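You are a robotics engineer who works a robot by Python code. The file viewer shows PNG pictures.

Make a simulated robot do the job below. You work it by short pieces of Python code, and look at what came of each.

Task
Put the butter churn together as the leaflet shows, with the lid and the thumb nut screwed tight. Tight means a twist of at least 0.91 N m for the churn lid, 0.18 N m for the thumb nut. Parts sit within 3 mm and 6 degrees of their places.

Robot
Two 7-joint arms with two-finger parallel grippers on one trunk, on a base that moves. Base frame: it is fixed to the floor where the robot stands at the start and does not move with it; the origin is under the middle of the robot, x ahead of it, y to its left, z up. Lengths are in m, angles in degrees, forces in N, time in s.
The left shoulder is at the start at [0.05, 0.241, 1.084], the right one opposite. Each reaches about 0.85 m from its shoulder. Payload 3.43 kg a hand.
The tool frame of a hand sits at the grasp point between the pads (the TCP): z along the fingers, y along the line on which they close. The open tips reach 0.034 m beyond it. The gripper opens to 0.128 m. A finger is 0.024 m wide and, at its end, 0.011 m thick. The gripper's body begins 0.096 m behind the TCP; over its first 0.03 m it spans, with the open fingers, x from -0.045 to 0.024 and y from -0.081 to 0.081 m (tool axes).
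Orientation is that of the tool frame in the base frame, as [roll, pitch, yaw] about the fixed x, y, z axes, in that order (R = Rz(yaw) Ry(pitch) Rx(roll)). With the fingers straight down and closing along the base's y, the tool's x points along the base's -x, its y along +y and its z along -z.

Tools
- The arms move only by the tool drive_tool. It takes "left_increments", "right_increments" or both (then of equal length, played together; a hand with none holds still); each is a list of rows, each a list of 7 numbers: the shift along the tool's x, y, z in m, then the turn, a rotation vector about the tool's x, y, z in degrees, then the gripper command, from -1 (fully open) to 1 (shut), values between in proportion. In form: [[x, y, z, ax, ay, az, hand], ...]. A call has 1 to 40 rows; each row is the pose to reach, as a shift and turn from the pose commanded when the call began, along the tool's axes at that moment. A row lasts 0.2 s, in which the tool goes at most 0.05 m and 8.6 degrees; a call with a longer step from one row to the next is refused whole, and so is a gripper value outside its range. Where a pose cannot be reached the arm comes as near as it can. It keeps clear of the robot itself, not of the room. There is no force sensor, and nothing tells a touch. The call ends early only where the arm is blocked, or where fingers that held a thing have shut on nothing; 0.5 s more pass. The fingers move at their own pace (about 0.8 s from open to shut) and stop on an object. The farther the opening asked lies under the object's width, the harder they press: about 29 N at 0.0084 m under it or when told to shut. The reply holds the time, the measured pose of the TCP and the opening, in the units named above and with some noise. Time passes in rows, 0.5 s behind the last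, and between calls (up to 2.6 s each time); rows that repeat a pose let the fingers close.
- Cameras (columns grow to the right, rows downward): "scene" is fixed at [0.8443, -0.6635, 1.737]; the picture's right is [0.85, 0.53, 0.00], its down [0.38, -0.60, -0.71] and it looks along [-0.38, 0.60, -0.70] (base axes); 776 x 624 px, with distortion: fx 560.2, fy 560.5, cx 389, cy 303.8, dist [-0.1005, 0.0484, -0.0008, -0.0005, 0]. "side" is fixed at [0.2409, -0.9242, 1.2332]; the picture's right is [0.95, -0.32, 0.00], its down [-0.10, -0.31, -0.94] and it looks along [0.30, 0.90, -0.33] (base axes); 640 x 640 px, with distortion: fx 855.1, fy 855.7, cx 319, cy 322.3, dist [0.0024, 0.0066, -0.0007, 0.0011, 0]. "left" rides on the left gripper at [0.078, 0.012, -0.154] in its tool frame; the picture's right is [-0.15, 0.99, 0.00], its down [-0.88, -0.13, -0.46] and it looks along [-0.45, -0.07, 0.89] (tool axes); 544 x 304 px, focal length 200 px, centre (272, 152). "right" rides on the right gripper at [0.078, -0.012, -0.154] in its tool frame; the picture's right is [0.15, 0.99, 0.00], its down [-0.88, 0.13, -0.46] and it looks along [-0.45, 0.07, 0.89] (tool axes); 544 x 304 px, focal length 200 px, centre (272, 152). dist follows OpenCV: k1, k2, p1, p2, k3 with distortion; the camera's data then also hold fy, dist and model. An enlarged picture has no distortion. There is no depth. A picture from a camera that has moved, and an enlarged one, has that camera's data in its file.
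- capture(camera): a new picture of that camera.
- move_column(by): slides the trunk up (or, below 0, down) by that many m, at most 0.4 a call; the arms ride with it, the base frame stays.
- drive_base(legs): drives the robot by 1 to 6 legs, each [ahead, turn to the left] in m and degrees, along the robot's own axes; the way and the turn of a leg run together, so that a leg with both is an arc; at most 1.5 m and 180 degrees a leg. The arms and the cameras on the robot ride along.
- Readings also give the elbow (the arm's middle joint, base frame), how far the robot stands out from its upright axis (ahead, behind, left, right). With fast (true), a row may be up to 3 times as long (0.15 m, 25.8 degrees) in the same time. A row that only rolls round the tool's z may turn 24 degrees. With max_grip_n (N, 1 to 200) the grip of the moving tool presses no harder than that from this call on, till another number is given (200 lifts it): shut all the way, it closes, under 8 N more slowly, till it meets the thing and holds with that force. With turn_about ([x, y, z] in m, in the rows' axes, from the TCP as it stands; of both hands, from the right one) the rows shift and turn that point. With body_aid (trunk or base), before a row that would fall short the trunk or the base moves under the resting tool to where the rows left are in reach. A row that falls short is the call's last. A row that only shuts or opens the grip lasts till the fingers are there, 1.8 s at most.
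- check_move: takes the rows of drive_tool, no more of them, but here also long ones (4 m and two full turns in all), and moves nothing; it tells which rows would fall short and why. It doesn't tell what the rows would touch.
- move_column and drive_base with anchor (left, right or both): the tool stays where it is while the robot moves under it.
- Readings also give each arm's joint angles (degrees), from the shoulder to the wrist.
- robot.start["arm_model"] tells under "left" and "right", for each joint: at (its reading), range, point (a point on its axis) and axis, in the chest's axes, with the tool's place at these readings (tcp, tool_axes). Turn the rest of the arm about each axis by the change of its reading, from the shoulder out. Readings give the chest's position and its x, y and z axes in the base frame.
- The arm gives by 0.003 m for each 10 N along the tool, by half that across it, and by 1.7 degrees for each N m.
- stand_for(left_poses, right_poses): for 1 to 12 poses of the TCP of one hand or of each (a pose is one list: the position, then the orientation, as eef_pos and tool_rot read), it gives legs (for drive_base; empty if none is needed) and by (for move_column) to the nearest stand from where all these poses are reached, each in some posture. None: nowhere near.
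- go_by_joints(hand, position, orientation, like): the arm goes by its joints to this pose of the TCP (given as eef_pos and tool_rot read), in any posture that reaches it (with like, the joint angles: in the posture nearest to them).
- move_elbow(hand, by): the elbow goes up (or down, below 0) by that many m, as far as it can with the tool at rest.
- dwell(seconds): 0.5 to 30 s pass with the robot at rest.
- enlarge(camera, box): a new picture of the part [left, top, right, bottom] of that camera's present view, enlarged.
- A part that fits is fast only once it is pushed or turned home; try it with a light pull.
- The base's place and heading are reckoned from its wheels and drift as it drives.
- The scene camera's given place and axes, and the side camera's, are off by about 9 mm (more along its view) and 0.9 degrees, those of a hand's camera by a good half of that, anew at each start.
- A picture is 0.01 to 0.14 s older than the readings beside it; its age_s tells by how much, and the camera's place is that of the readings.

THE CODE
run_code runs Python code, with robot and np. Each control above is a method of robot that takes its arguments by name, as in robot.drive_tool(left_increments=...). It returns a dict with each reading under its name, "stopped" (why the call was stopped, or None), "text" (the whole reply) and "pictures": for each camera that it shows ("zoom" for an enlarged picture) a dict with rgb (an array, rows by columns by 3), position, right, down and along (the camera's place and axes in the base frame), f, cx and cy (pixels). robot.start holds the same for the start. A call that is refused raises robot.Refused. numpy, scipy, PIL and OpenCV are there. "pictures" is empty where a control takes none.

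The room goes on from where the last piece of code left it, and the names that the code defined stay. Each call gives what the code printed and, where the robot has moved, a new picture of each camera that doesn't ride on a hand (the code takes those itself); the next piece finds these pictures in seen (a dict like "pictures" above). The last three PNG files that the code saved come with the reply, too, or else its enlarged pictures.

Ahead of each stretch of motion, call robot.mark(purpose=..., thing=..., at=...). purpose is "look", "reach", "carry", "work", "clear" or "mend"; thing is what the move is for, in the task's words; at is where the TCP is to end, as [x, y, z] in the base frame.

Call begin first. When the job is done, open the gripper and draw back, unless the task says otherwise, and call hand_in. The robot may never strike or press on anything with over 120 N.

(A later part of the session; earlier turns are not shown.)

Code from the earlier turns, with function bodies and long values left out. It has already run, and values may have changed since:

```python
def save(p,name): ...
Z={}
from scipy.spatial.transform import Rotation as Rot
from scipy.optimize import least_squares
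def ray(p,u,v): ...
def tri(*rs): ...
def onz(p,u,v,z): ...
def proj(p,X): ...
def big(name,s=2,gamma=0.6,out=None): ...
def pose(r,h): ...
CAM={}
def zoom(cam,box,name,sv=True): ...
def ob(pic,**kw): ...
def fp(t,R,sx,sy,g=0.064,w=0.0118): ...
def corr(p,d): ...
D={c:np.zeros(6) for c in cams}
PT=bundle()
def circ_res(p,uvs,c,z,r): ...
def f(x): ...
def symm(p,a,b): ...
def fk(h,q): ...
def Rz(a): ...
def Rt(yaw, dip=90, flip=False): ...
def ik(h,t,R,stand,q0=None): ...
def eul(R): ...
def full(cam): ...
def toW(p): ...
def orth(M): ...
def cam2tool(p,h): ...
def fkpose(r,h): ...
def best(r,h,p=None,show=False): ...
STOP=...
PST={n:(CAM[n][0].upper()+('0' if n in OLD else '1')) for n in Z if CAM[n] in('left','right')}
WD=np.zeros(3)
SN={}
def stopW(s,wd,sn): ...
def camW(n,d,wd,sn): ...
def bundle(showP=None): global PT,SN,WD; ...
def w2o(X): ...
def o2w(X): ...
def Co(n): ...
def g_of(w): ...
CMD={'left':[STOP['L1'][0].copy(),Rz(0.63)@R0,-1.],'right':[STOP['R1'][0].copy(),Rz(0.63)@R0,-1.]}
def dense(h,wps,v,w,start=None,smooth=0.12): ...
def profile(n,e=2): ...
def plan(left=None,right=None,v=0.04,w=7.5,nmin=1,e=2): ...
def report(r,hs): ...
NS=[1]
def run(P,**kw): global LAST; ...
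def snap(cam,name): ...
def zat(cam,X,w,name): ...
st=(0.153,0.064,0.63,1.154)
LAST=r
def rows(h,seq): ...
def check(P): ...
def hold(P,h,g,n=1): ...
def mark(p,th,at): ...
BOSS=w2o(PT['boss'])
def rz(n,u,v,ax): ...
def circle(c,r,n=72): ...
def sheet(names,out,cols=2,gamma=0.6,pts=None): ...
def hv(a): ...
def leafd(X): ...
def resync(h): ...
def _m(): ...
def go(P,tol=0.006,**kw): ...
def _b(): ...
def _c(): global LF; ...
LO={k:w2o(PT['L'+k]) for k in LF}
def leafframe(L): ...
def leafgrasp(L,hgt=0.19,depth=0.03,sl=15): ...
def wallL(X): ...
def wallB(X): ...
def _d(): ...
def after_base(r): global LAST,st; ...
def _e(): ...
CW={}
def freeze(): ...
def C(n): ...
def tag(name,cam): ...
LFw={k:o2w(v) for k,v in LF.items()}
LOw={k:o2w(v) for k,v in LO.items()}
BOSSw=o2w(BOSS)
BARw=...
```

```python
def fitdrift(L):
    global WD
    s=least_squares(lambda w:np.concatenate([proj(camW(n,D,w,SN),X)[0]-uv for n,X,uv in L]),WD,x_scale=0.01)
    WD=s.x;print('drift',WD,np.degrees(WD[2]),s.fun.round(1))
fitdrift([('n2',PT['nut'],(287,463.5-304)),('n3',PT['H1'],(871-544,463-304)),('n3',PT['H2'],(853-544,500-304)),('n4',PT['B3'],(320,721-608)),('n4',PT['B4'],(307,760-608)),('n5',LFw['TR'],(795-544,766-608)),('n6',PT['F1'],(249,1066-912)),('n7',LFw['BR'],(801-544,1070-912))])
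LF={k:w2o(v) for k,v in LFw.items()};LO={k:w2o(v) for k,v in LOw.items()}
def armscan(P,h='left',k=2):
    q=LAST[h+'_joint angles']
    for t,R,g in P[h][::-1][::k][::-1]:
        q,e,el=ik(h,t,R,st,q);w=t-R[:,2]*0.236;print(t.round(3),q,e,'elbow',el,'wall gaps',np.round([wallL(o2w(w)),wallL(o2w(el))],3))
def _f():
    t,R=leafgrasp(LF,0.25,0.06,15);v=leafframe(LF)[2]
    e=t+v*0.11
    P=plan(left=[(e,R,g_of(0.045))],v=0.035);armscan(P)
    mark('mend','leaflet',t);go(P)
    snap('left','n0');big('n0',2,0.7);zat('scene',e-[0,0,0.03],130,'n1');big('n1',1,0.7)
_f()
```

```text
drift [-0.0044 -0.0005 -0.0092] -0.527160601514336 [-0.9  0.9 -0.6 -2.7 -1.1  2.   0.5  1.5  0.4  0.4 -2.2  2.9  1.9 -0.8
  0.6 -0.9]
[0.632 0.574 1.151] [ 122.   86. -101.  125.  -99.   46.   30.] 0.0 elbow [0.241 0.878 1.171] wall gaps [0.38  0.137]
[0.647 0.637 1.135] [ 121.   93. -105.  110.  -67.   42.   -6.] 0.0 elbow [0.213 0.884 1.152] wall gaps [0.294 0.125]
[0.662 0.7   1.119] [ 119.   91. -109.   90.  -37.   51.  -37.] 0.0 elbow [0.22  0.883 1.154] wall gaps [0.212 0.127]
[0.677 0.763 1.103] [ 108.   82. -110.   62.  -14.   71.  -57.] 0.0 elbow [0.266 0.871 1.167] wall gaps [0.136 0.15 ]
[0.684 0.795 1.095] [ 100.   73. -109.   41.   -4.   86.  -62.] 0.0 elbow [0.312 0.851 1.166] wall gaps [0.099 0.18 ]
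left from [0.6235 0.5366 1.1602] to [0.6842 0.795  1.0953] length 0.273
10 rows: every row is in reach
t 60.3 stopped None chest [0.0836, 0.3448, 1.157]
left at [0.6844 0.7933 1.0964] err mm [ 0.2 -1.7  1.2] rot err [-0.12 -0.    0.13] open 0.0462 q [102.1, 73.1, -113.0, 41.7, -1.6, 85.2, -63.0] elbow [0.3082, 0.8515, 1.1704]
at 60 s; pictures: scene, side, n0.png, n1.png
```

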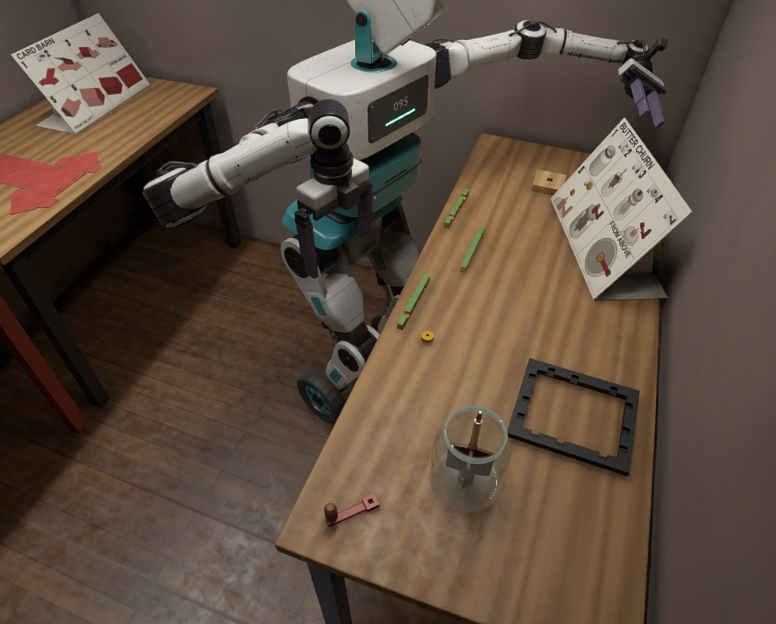

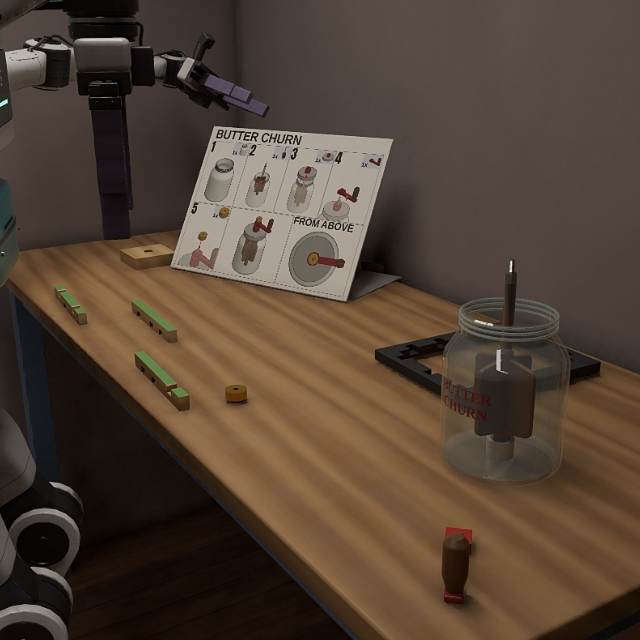

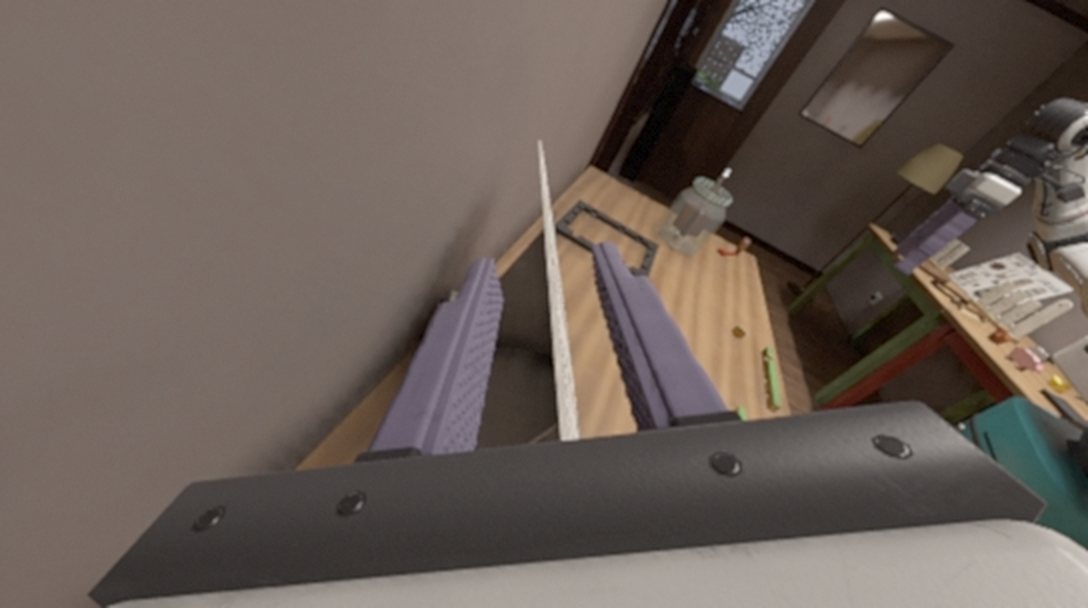

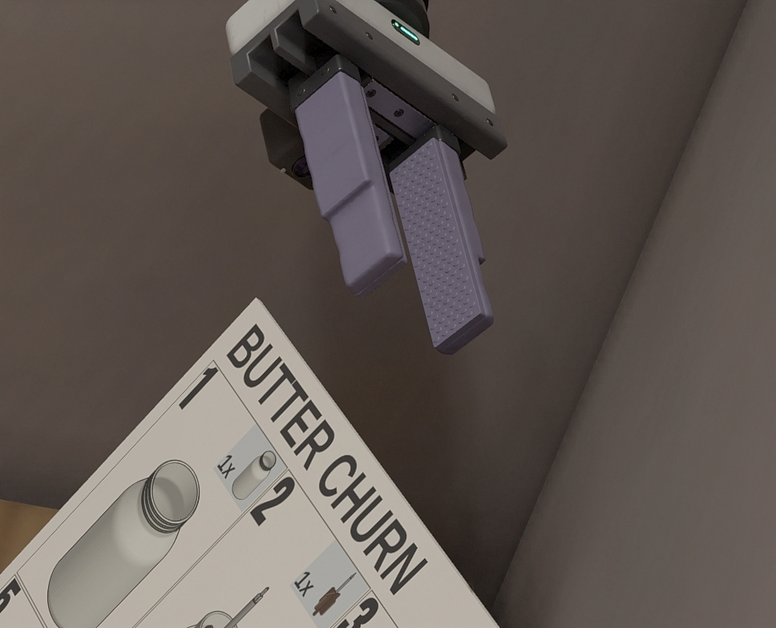

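```python
def _g():
    o,u,v=leafframe(LF);n=np.array([-u[1],u[0],0])
    def onu(p,uv,uu):
        a,d=ray(p,*uv);X=a+d*((o+u*uu-a)@u)/(d@u);return np.round([(X-o)@n,X[2],(X-o)@v],3)
    b=onz(Co('m3'),708/1.5,749/1.5,0.783);ub=(b-o)@u;print(ub,(b-o)@n)
    print(onu(Co('m3'),(714/1.5,640/1.5),ub))
    for uv in [(250,136),(270,117.5)]: print(onu(Co('n0'),uv,ub))
    for uv in [(265,220),(277.5,212.5)]: print(onu(Co('n0'),uv,0.418-ub))
    zoom('left',[200,110,360,230],'n2',False);tag('n2','left');big('n2',2,0.4)
_g()
```

```text
0.3332484759866596 0.18490086924933108
[0.158 0.87  0.153]
[0.151 0.906 0.181]
[0.124 0.973 0.225]
[0.134 0.956 0.216]
[0.125 0.979 0.231]
at 60 s; pictures: n2.png
```

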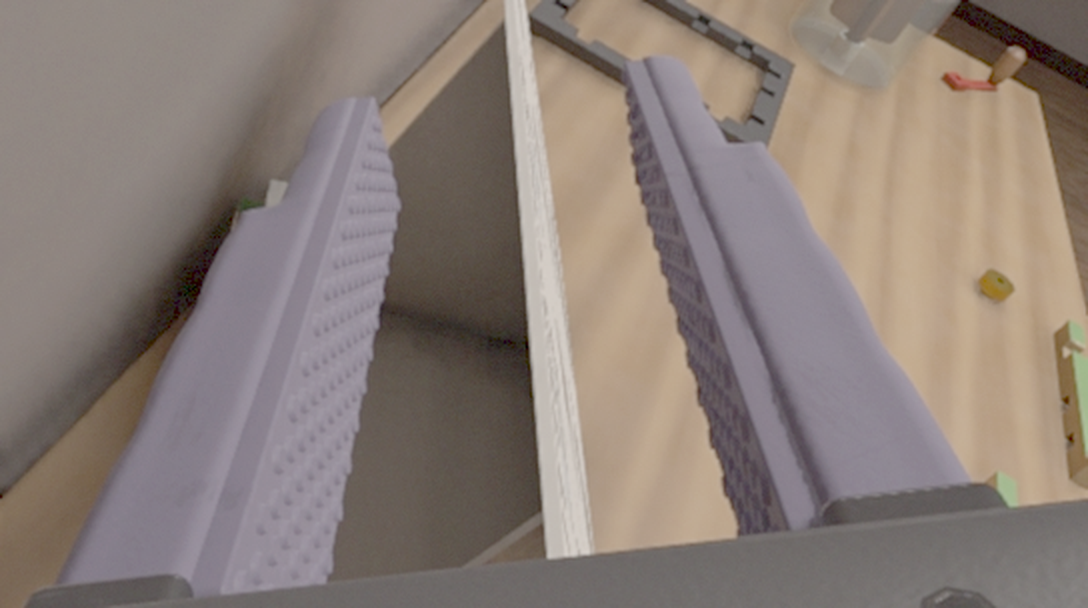

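```python
LG1=leafgrasp(LF,0.268,0.04,15);LG2=leafgrasp(LO,0.268,0.04,15)
def _h():
    mark('mend','leaflet',LG1[0])
    go(hold(plan(left=[(LG1[0],LG1[1],g_of(0.03))],v=0.025),'left',1))
    assert 0.001<LAST['left_opening']<0.008
    e=LG1[0]+(LG2[0]-LG1[0])*0.18+[0,0,0.003]
    mark('mend','leaflet',LG2[0])
    go(plan(left=[(e,LG1[1],1)],v=0.01))
    zoom('scene',[500,90,720,330],'m3',False);big('m3',1.5,0.6)
_h()
```

```text
left from [0.6842 0.795  1.0953] to [0.6353 0.7839 1.0156] length 0.094
7 rows: every row is in reach
t 62.5 stopped None chest [0.0837, 0.3448, 1.157]
left at [0.6352 0.783  1.0165] err mm [-0.2 -0.8  0.9] rot err [0.01 0.14 0.04] open 0.0027 q [93.6, 83.9, -113.2, 59.2, 0.8, 77.0, -73.4] elbow [0.2596, 0.8742, 1.1521]
left from [0.6353 0.7839 1.0156] to [0.6244 0.744  1.0186] length 0.041
6 rows: every row is in reach
t 64.0 stopped None chest [0.0836, 0.3448, 1.157]
left at [0.6247 0.7423 1.0182] err mm [ 0.3 -1.6 -0.4] rot err [0.26 0.02 0.18] open 0.0027 q [94.7, 89.1, -111.0, 73.4, -3.3, 67.4, -70.8] elbow [0.2347, 0.8801, 1.1535]
at 64 s; pictures: scene, side, m3.png
```

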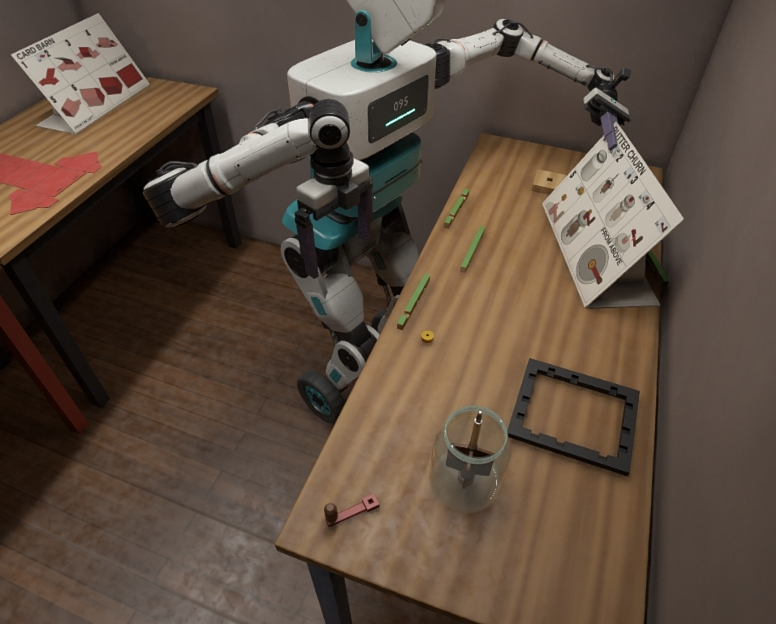

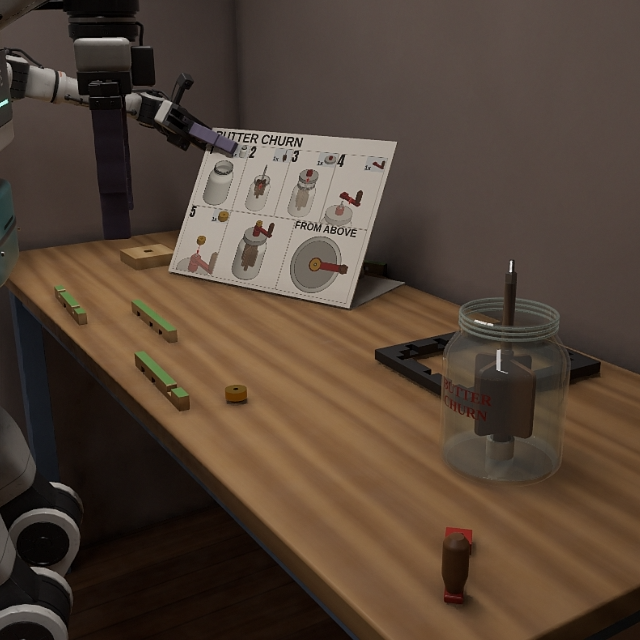

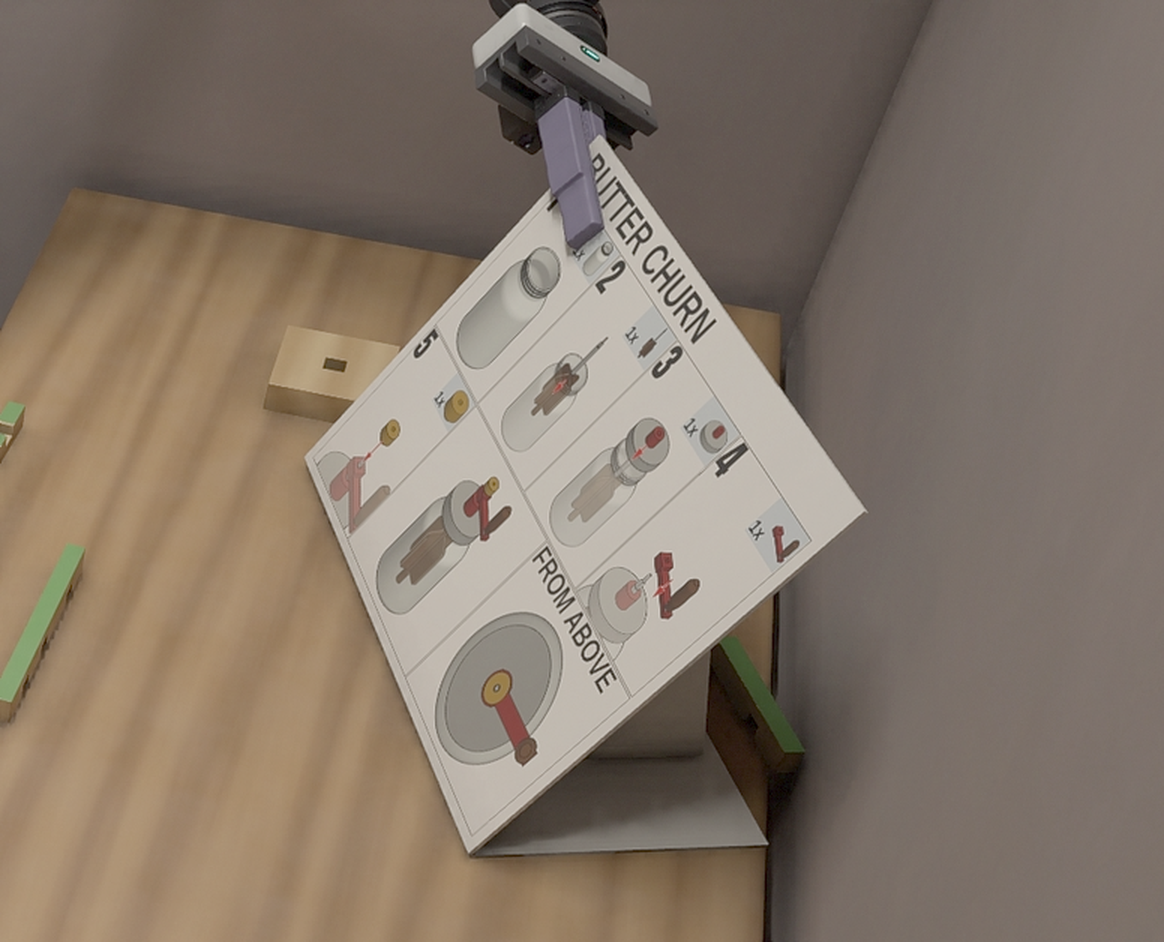

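```python
def _i():
    mark('mend','leaflet',LG2[0])
    m=LG1[0]+(LG2[0]-LG1[0])*0.9+[0,0,0.003]
    go(plan(left=[(m,LG2[1],1),(LG2[0],LG2[1],1)],v=0.02))
    zoom('scene',[470,130,690,355],'m3',False)
    sheet(['m3'],'s1',cols=1,pts=np.array(list(LO.values())+[w2o(x) for v in BARw.values() for x in np.linspace(v[0],v[1],30)]))
    zoom('scene',[570,160,690,290],'m4',False);big('m4',1.5,0.6)
_i()
```

```text
left from [0.6244 0.744  1.0186] to [0.5745 0.5622 1.0156] length 0.189
12 rows: every row is in reach
t 66.8 stopped None chest [0.0836, 0.3448, 1.157]
left at [0.575  0.5621 1.0157] err mm [ 0.5 -0.1  0.1] rot err [-0.02  0.04 -0.19] open 0.0029 q [90.1, 92.7, -106.6, 111.4, -7.4, 36.7, -67.4] elbow [0.2107, 0.8836, 1.1524]
at 67 s; pictures: scene, side, s1.png, m4.png
```

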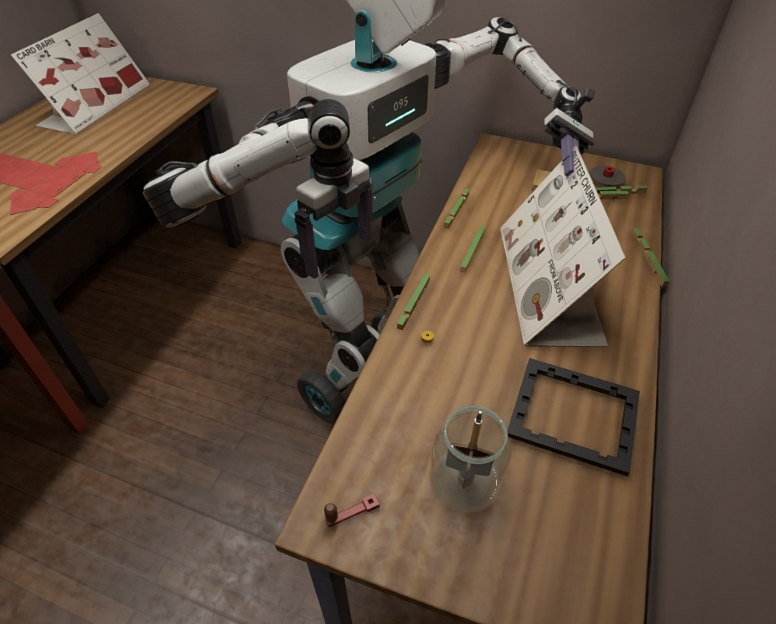

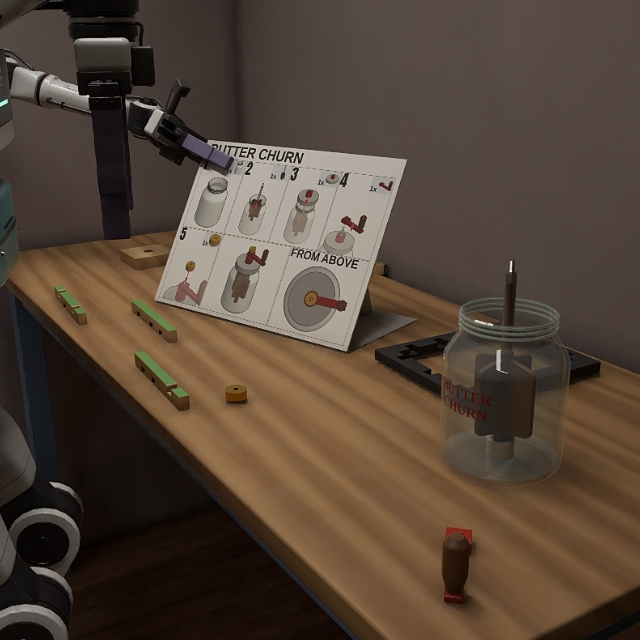

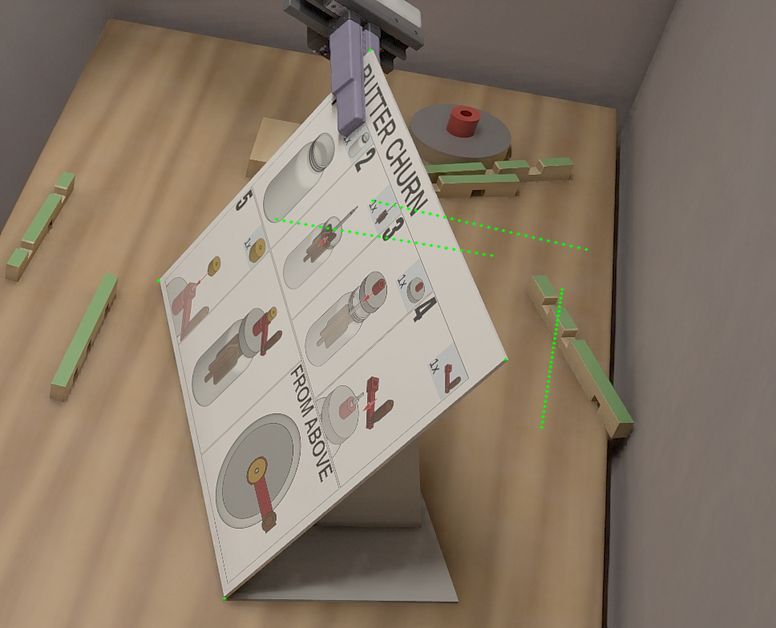

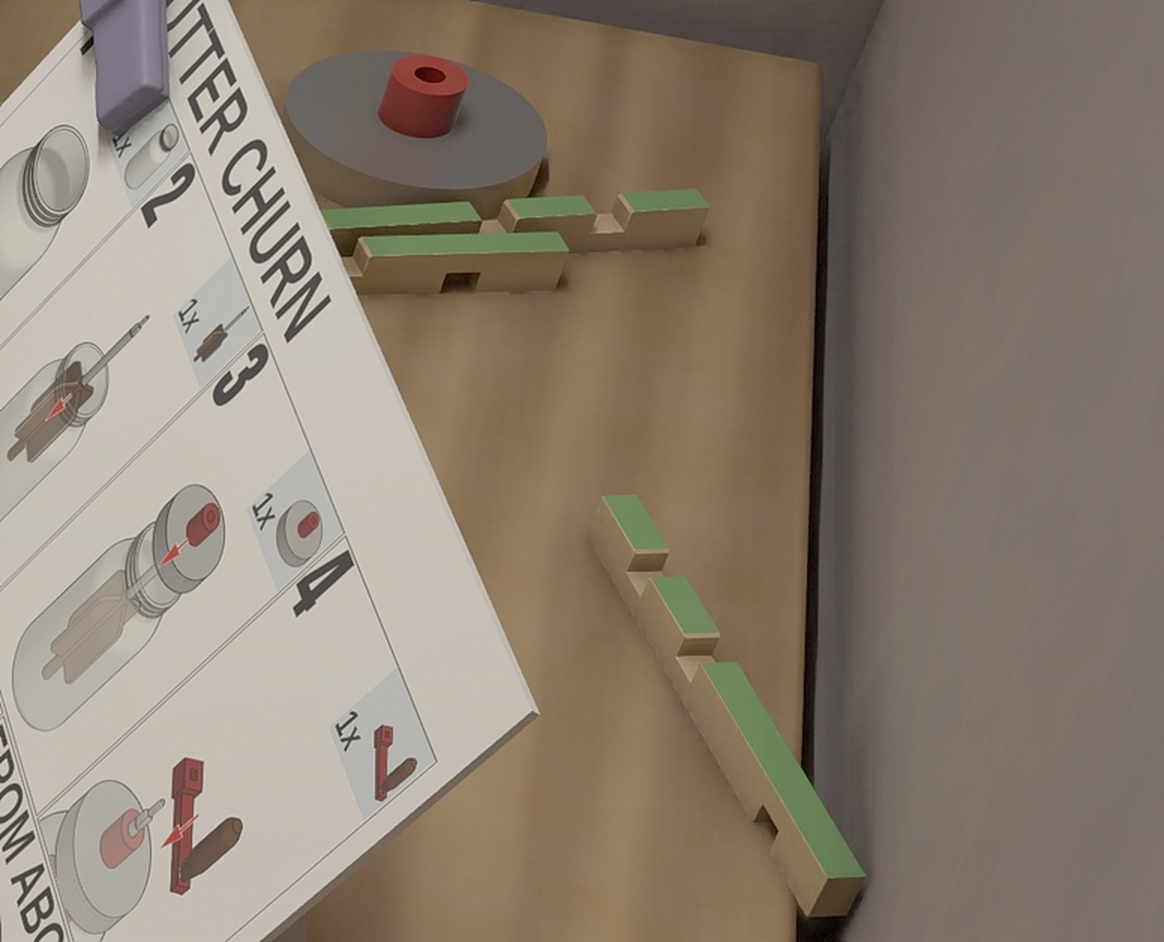

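```python
BAR={k:[w2o(a) for a in v] for k,v in BARw.items()}
def head(d): return float(np.degrees(np.arctan2(d[1],d[0])))
def _j():
    global NOW
    p=Co('m4');f=lambda u,v:onz(p,u/1.5,v/1.5,0.7995)
    NOW={}
    NOW['D']=[f(847,878),f(619,495)]
    e=f(702,199);d=e-f(326,219);NOW['E']=[e-d/np.linalg.norm(d)*0.216,e]
    e=f(564,241);d=e-f(367,247);NOW['F']=[e-d/np.linalg.norm(d)*0.216,e]
    for k in 'DEF':
        a,b=NOW[k];c,d=BAR[k];print(k,a,b,head(b-a),'->',c,d,head(d-c),'off',np.linalg.norm(a+b-c-d)/2)
    print('boss',onz(p,430/1.5,74/1.5,0.819),w2o(BOSSw))
    print('block',[w2o(x) for x in [(0.439,0.745,0.803),(0.419,0.831,.803),(0.525,0.765,.803),(0.505,0.851,.803)]])
    print('shoulder',np.array(LAST['chest position'])+Rz(st[2])@[0.05,0.241,0])
_j()
```

```text
D [0.5675 0.268  0.7995] [0.6164 0.4158 0.7995] 71.69647071205839 -> [0.8246 0.5025 0.7995] [0.7841 0.7146 0.7995] 100.80849162468277 off 0.3409103252240602
E [0.7656 0.6357 0.7995] [0.9317 0.4977 0.7995] -39.71176856751338 -> [0.5747 0.7552 0.7995] [0.7864 0.7947 0.7995] 10.57034465593375 off 0.2676094663331303
F [0.6068 0.7121 0.7995] [0.7703 0.571  0.7995] -40.798569551548695 -> [0.5031 0.6665 0.7995] [0.709  0.7304 0.7995] 17.251210934457884 off 0.10027517165767565
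boss [0.861 0.891 0.819] [0.6088 0.9452 0.8181]
block [array([0.4365, 0.7496, 0.803 ]), array([0.4157, 0.8354, 0.803 ]), array([0.5223, 0.7704, 0.803 ]), array([0.5015, 0.8562, 0.803 ])]
shoulder [0.165  0.5771 1.157 ]
at 67 s; pictures: none, as the robot has not moved
```

```python
def zoom(cam,box,name,sv=False):
    r=robot.enlarge(camera=cam,box=[int(round(b)) for b in box]); p=r['pictures']['zoom']; Z[name]=p; tag(name,cam)
    if sv: save(p,name+'.png')
    return p
for n_ in list(CW):
    if CAM[n_] in('scene','side'): CW.pop(n_)
_j()
```

```text
D [0.8876 0.5507 0.7995] [0.7591 0.7239 0.7995] 126.57337181377805 -> [0.8246 0.5025 0.7995] [0.7841 0.7146 0.7995] 100.80849162468277 off 0.03443930928228861
E [0.5621 0.8114 0.7995] [0.7296 0.9477 0.7995] 39.13040155758128 -> [0.5747 0.7552 0.7995] [0.7864 0.7947 0.7995] 10.57034465593375 off 0.1102606948772249
F [0.5176 0.7543 0.7995] [0.6903 0.884  0.7995] 36.9145897643797 -> [0.5031 0.6665 0.7995] [0.709  0.7304 0.7995] 17.251210934457884 off 0.12068596597118354
boss [0.6084 0.9453 0.819 ] [0.6088 0.9452 0.8181]
block [array([0.4365, 0.7496, 0.803 ]), array([0.4157, 0.8354, 0.803 ]), array([0.5223, 0.7704, 0.803 ]), array([0.5015, 0.8562, 0.803 ])]
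shoulder [0.165  0.5771 1.157 ]
at 67 s; pictures: none, as the robot has not moved
```

```python
from scipy.spatial import cKDTree
def boxpts(x,y,z,n=5): return np.array(np.meshgrid(np.linspace(*x,n),np.linspace(*y,n+4),np.linspace(*z,n))).reshape(3,-1).T
BODY=np.vstack([boxpts((-.04,.03),(-.083,.083),(-.15,-.096)),boxpts((-.065,-.03),(-.025,.025),(-.15,-.10),3),boxpts((.055,.105),(-.03,.035),(-.195,-.145),3)])
def handpts(t,R,g):
    w=(1-g)/2*0.064
    F=np.vstack([boxpts((-.012,.012),(s*w,s*(w+0.016)),(-.096,.034),4) for s in(-1,1)])
    return t+np.vstack([BODY,F])@R.T
def leaftree():
    o,u,v=leafframe({k:w2o(x) for k,x in LOw.items()});n=np.array([-u[1],u[0],0]);P=[]
    for a in np.linspace(0,0.42,43):
        for b in np.linspace(0,0.3,31): P.append(o+u*a+v*b)
    for a in(0.085,0.333):
        for s in np.linspace(0,1,25): P.append(o+u*a+n*0.187*(1-s)+v*0.24*s)
    return cKDTree(P)
def scan(P,h='left',k=3):
    T=leaftree();q=LAST[h+'_joint angles'];m=[]
    for i,(t,R,g) in enumerate(P[h]):
        q,e,el=ik(h,t,R,st,q);w=t-R[:,2]*0.236;H=handpts(t,R,g);Hw=np.array([o2w(x) for x in H[::2]])
        d=[T.query(H)[0].min(),T.query(np.linspace(w,t-R[:,2]*0.15,4))[0].min()-0.055,T.query(np.linspace(w,el,12))[0].min()-0.05,min(wallL(Hw.T).min(),wallL(o2w(w))-0.06,wallL(o2w(el))-0.07),min(wallB(Hw.T).min(),wallB(o2w(w))-0.06)]
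        m.append(d)
        if (len(P[h])-1-i)%k==0: print(t.round(3),q,e,el,np.round(d,3))
    print('min gaps leaflet(hand,wrist,forearm) wallL wallB',np.min(m,0).round(3));return np.min(m)
def bargrip(B,s,dip,zlow=0.7835):
    d=(B[1]-B[0])/np.linalg.norm(B[1]-B[0]);R=Rt(head(d),dip);a=np.radians(dip)
    t=B[0]+d*s-d*0.028*np.cos(a);t[2]=zlow+0.034*np.sin(a)+0.012*np.cos(a);return t,R
UP=np.array([0,0,1.])
def _k():
    global PA,PB,GE1,GE2
    t0,R,g=CMD['left'];o,u,v=leafframe(LO)
    GE1=bargrip(NOW['E'],0.19,60);GE2=bargrip(BAR['E'],0.19,60)
    g4=g_of(0.04)
    PA=plan(left=[(t0-u*0.05+v*0.03,R,g4),(t0-u*0.115+v*0.05,R,g4),([0.60,0.82,1.01],Rt(15,62)@Rz(-25),g4),(GE1[0]+UP*0.06,GE1[1],g_of(0.034))])
    for s in PA['left']: s[2]=min(s[2],g_of(0.034))
    PA['left']=[[t0,R,g_of(0.034)]]+PA['left']
    scan(PA,k=2);check(PA)
_k()
```

```text
[0.571 0.575 1.023] [  90.   95. -105.  111.   -9.   39.  -65.] 0.0 [0.2   0.885 1.149] [0.015 0.064 0.154 0.051 0.243]
[0.549 0.636 1.05 ] [  91.  103. -101.  107.  -13.   52.  -60.] 0.0 [0.157 0.887 1.15 ] [0.019 0.131 0.222 0.039 0.251]
[0.533 0.686 1.059] [ 92. 105. -96. 100. -18.  65. -61.] 0.0 [0.146 0.887 1.15 ] [0.056 0.184 0.275 0.036 0.248]
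[0.535 0.71  1.058] [ 93. 101. -91.  92. -27.  75. -65.] 0.0 [0.167 0.887 1.152] [0.074 0.203 0.293 0.041 0.232]
[0.538 0.727 1.056] [ 94.  97. -87.  88. -37.  82. -70.] 0.0 [0.188 0.887 1.154] [0.091 0.213 0.302 0.046 0.222]
[0.542 0.74  1.053] [ 96.  94. -84.  86. -46.  88. -76.] 0.0 [0.206 0.885 1.156] [0.107 0.216 0.304 0.052 0.214]
[0.548 0.751 1.049] [ 98.  91. -82.  87. -56.  91. -82.] 0.0 [0.219 0.883 1.159] [0.119 0.213 0.298 0.057 0.202]
[0.556 0.76  1.044] [ 99.  90. -81.  89. -66.  93. -89.] 0.0 [0.228 0.881 1.161] [0.13  0.206 0.287 0.061 0.195]
[0.565 0.77  1.037] [ 99.  89. -81.  93. -75.  92. -96.] 0.0 [0.232 0.88  1.162] [0.142 0.196 0.272 0.063 0.193]
[0.575 0.782 1.03 ] [  99.   89.  -81.   98.  -84.   90. -103.] 0.0 [0.231 0.88  1.161] [0.156 0.184 0.253 0.063 0.195]
[0.587 0.798 1.021] [  98.   90.  -82.  103.  -94.   86. -110.] 0.0 [0.225 0.882 1.16 ] [0.147 0.174 0.234 0.06  0.199]
[0.6  0.82 1.01] [  96.   92.  -84.  107. -103.   79. -118.] 0.0 [0.214 0.884 1.157] [0.135 0.169 0.216 0.055 0.184]
[0.639 0.864 0.961] [  91.   86.  -89.   95. -110.   72. -121.] 0.0 [0.246 0.877 1.156] [0.149 0.178 0.194 0.069 0.136]
[0.679 0.903 0.906] [  86.   78.  -93.   80. -112.   63. -125.] 0.0 [0.287 0.863 1.148] [0.164 0.188 0.193 0.093 0.088]
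[0.699 0.922 0.879] [  83.   73.  -94.   70. -112.   59. -128.] 0.0 [0.312 0.851 1.14 ] [0.184 0.196 0.199 0.11  0.065]
min gaps leaflet(hand,wrist,forearm) wallL wallB [0.015 0.05  0.14  0.035 0.065]
30 rows: every row is in reach
at 67 s; pictures: scene, side
```

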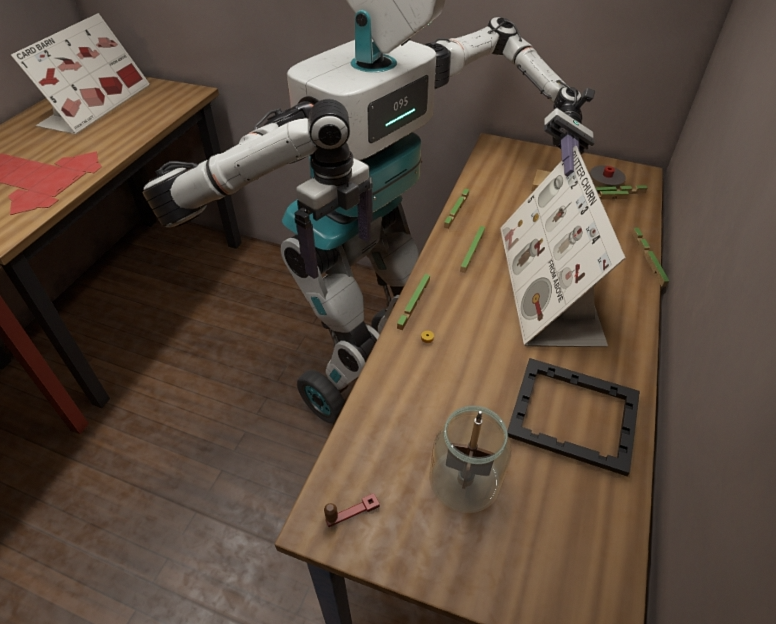

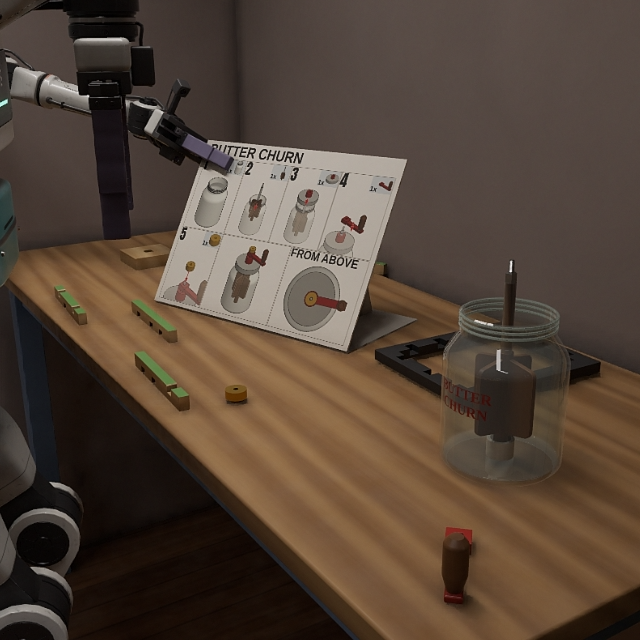

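```python
mark('mend','green bar',GE1[0]);go(PA)
def barpts(B,n=12):
    d=(B[1]-B[0])/np.linalg.norm(B[1]-B[0]);l=np.array([-d[1],d[0],0])*0.0068
    return np.vstack([np.linspace(B[0]+l,B[1]+l,n),np.linspace(B[0]-l,B[1]-l,n)])
snap('left','o0');zat('left',GE1[0]-[0,0,0.02],160,'o1');zoom('scene',[570,120,690,230],'o2')
sheet(['o0','o1','o2'],'s1',pts=np.vstack([barpts(NOW[k]) for k in 'DEF']))
```

```text
left from [0.5745 0.5622 1.0156] to [0.6986 0.9225 0.8789] length 0.498
30 rows: every row is in reach
t 73.8 stopped None chest [0.0835, 0.3447, 1.1574]
left at [0.7001 0.9224 0.8794] err mm [ 1.5 -0.1  0.4] rot err [-0.11  0.11 -0.08] open 0.0361 q [81.9, 72.7, -92.8, 69.4, -111.9, 58.9, -128.2] elbow [0.3156, 0.8499, 1.1399]
at 74 s; pictures: scene, side, s1.png
```

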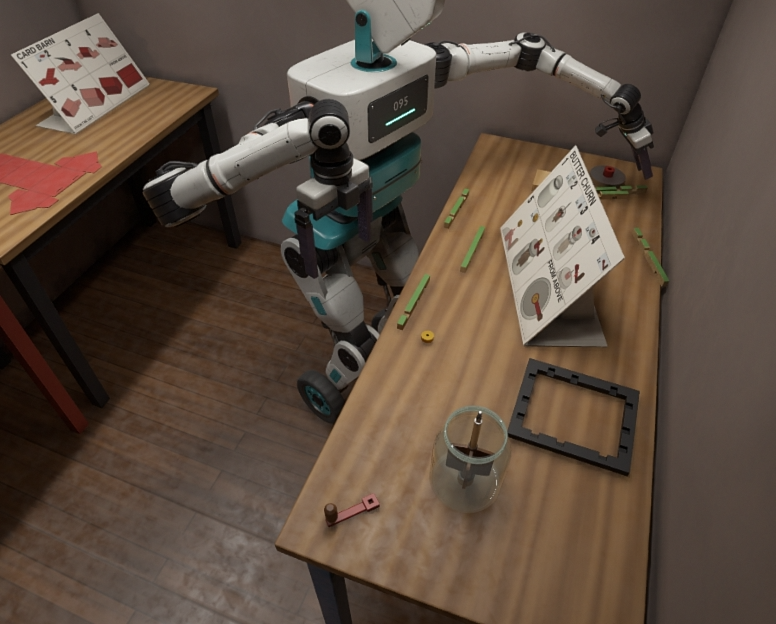

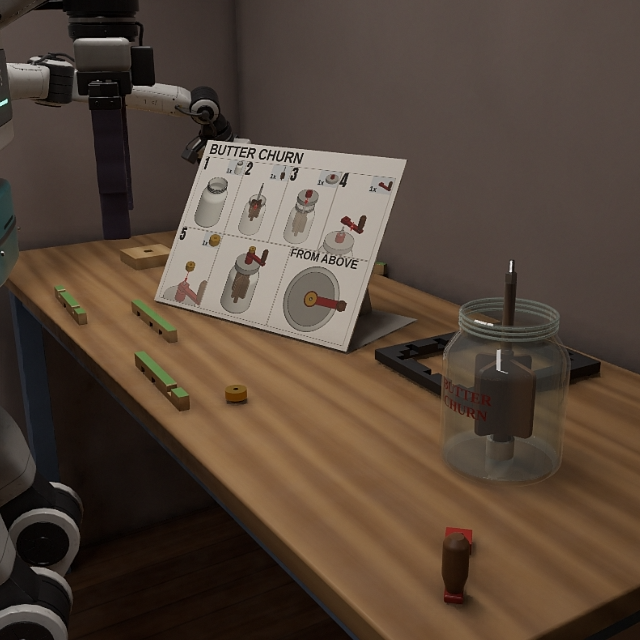

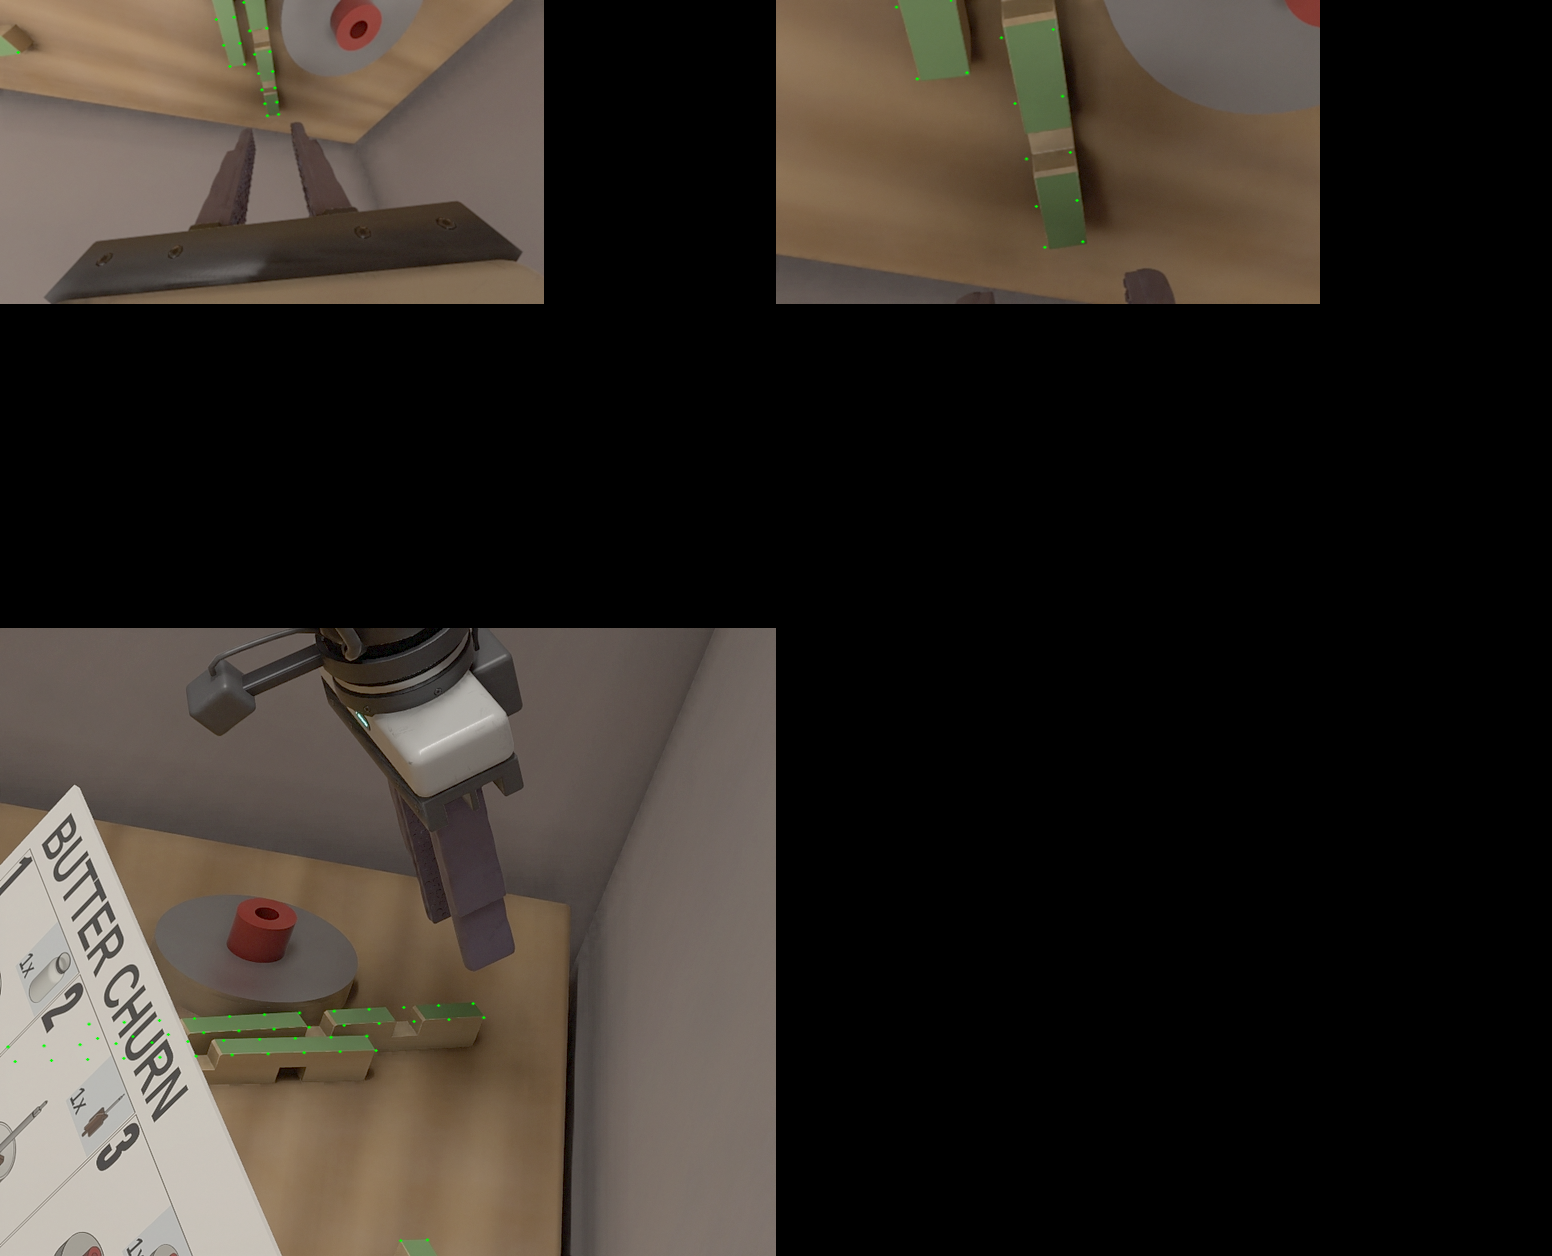

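```python
GE1=bargrip(NOW['E'],0.197,60);GE2=bargrip(BAR['E'],0.197,60)
def _l():
    mark('mend','green bar',GE1[0])
    go(hold(plan(left=[(GE1[0],GE1[1],g_of(0.034))],v=0.02),'left',1))
    assert 0.009<LAST['left_opening']<0.016
    mark('mend','green bar',GE2[0])
    P=plan(left=[(GE1[0]+UP*0.04,GE1[1],1),((GE1[0]+GE2[0])/2+UP*0.052,Rt(25,60),1),(GE2[0]+UP*0.035,GE2[1],1),(GE2[0]+UP*0.0005,GE2[1],1)],v=0.02)
    assert scan(P)>0.02
    go(P)
    snap('left','o0');zoom('scene',[570,150,690,260],'o2');sheet(['o2','o0'],'s1',pts=barpts(BAR['E']))
_l()
```

```text
left from [0.6986 0.9225 0.8789] to [0.704  0.9269 0.8189] length 0.06
6 rows: every row is in reach
t 75.8 stopped None chest [0.0836, 0.3447, 1.1574]
left at [0.7046 0.9269 0.8201] err mm [ 0.6 -0.   1.1] rot err [-0.06  0.07 -0.03] open 0.013 q [74.8, 68.7, -94.2, 62.7, -111.2, 50.2, -127.1] elbow [0.3306, 0.8383, 1.1211]
[0.704 0.927 0.842] [  77.   70.  -94.   65. -112.   53. -128.] 0.0 [0.323 0.843 1.126] [0.2   0.198 0.198 0.12  0.066]
[0.716 0.893 0.869] [  80.   71.  -92.   70. -111.   56. -134.] 0.0 [0.321 0.845 1.133] [0.178 0.182 0.184 0.118 0.062]
[0.736 0.84  0.87 ] [  80.   68.  -92.   72. -110.   55. -138.] 0.0 [0.334 0.837 1.132] [0.15  0.15  0.153 0.129 0.057]
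[0.754 0.79  0.856] [  79.   64.  -92.   72. -108.   52. -145.] 0.0 [0.351 0.825 1.125] [0.136 0.124 0.126 0.144 0.053]
[0.755 0.789 0.819] [  75.   62.  -92.   69. -108.   47. -146.] 0.0 [0.356 0.819 1.112] [0.153 0.126 0.124 0.151 0.052]
min gaps leaflet(hand,wrist,forearm) wallL wallB [0.136 0.124 0.124 0.115 0.052]
left from [0.704  0.9269 0.8189] to [0.7546 0.7887 0.8194] length 0.227
14 rows: every row is in reach
t 79.1 stopped None chest [0.0856, 0.344, 1.155]
left at [0.7557 0.7867 0.8202] err mm [ 1.1 -2.   0.7] rot err [-0.01 -0.05  0.02] open 0.013 q [77.0, 62.1, -95.3, 68.8, -106.9, 45.9, -145.7] elbow [0.3595, 0.8199, 1.1153]
at 79 s; pictures: scene, side, s1.png
```

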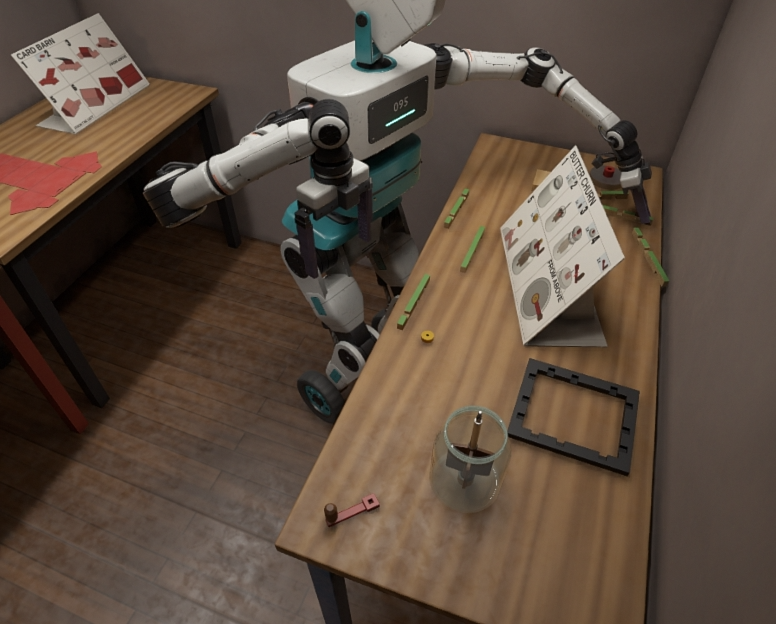

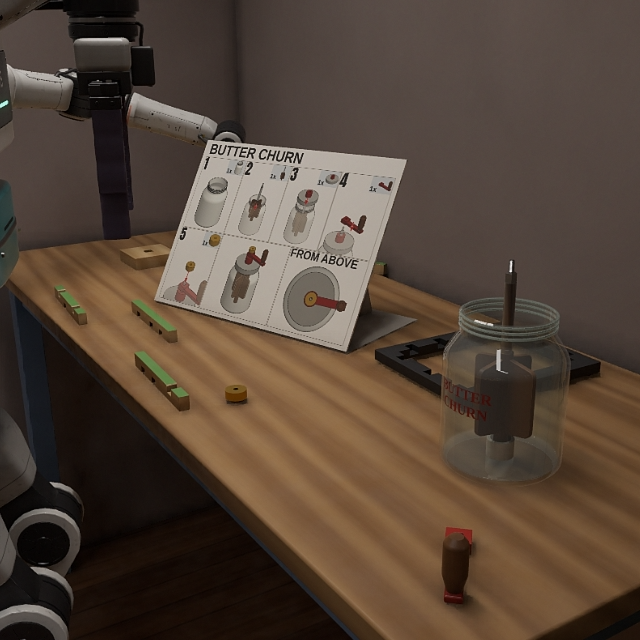

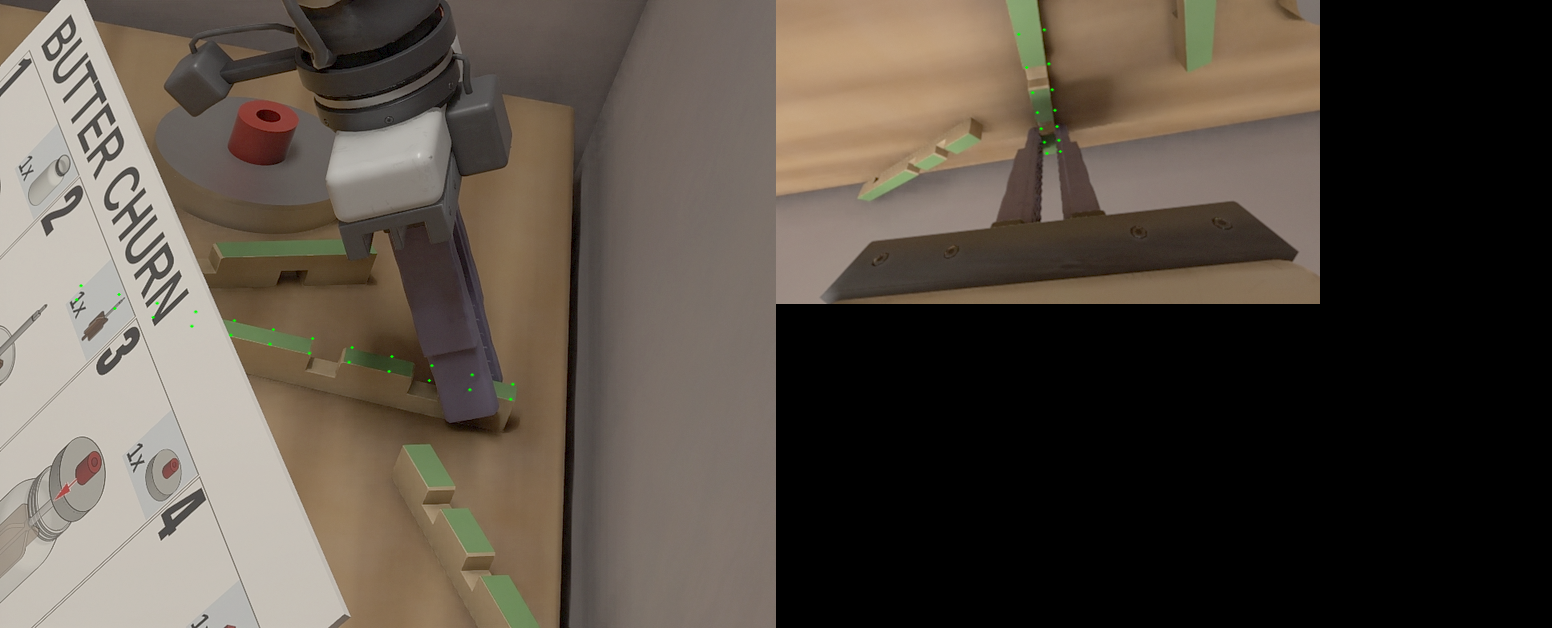

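```python
st=(LAST['chest position'][0],LAST['chest position'][1],st[2],LAST['chest position'][2])
def leangrip(B,s,lean,dip=90,off=0):
    d=(B[1]-B[0])/np.linalg.norm(B[1]-B[0]);out=np.array([d[1],-d[0],0])
    R=Rot.from_rotvec(-d*np.radians(lean)).as_matrix()@Rt(head(d),dip)
    assert R[:,2]@out>0
    tip=B[0]+d*s+out*(off-0.002);tip[2]=0.7825+0.028*np.sin(np.radians(lean))+0.012*abs(np.cos(np.radians(dip)))
    return tip-R[:,2]*0.034,R
def release(P,h,g):
    for s in P[h]: s[2]=min(s[2],g)
    for k in P: P[k]=[[CMD[k][0],CMD[k][1],g if k==h else CMD[k][2]]]+P[k]
    return P
def _m():
    global GD1,GD2,PA
    GD1=leangrip(NOW['D'],0.196,15,98);GD2=leangrip(BAR['D'],0.196,15,98,-0.006);g=g_of(0.034)
    t0,R,_=CMD['left']
    PA=release(plan(left=[(t0+UP*0.035,R,g),(GD1[0]+UP*0.045,GD1[1],g),(GD1[0],GD1[1],g)],v=0.02,w=8.2),'left',g)
    scan({'left':PA['left']+[[GD2[0],GD2[1],1]]*3});check(PA)
_m()
```

```text
[0.755 0.789 0.843] [  79.   64.  -95.   71. -107.   49. -146.] 0.0 [0.353 0.823 1.125] [0.144 0.124 0.126 0.147 0.051]
[0.755 0.782 0.86 ] [  81.   62.  -94.   71. -108.   55. -126.] 0.0 [0.36  0.819 1.13 ] [0.103 0.118 0.119 0.152 0.047]
[0.756 0.761 0.864] [  82.   59.  -92.   70. -108.   60. -100.] 0.0 [0.374 0.807 1.13 ] [0.086 0.107 0.104 0.167 0.043]
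[0.758 0.735 0.867] [  82.   55.  -90.   68. -107.   65.  -75.] 0.0 [0.389 0.792 1.128] [0.076 0.101 0.091 0.185 0.04 ]
[0.759 0.714 0.869] [  81.   52.  -87.   65. -105.   69.  -53.] 0.0 [0.399 0.781 1.125] [0.097 0.102 0.084 0.198 0.046]
[0.759 0.705 0.864] [  80.   51.  -85.   63. -103.   70.  -33.] 0.0 [0.403 0.775 1.12 ] [0.114 0.108 0.085 0.205 0.039]
[0.759 0.705 0.824] [  76.   50.  -85.   60. -103.   65.  -34.] 0.0 [0.405 0.77  1.103] [0.116 0.102 0.074 0.211 0.039]
[0.771 0.697 0.824] [ 74.  47. -81.  52. -95.  65. -69.] 0.0 [0.411 0.76  1.097] [0.117 0.126 0.085 0.222 0.027]
min gaps leaflet(hand,wrist,forearm) wallL wallB [0.075 0.101 0.074 0.146 0.027]
21 rows: every row is in reach
at 79 s; pictures: scene, side
```

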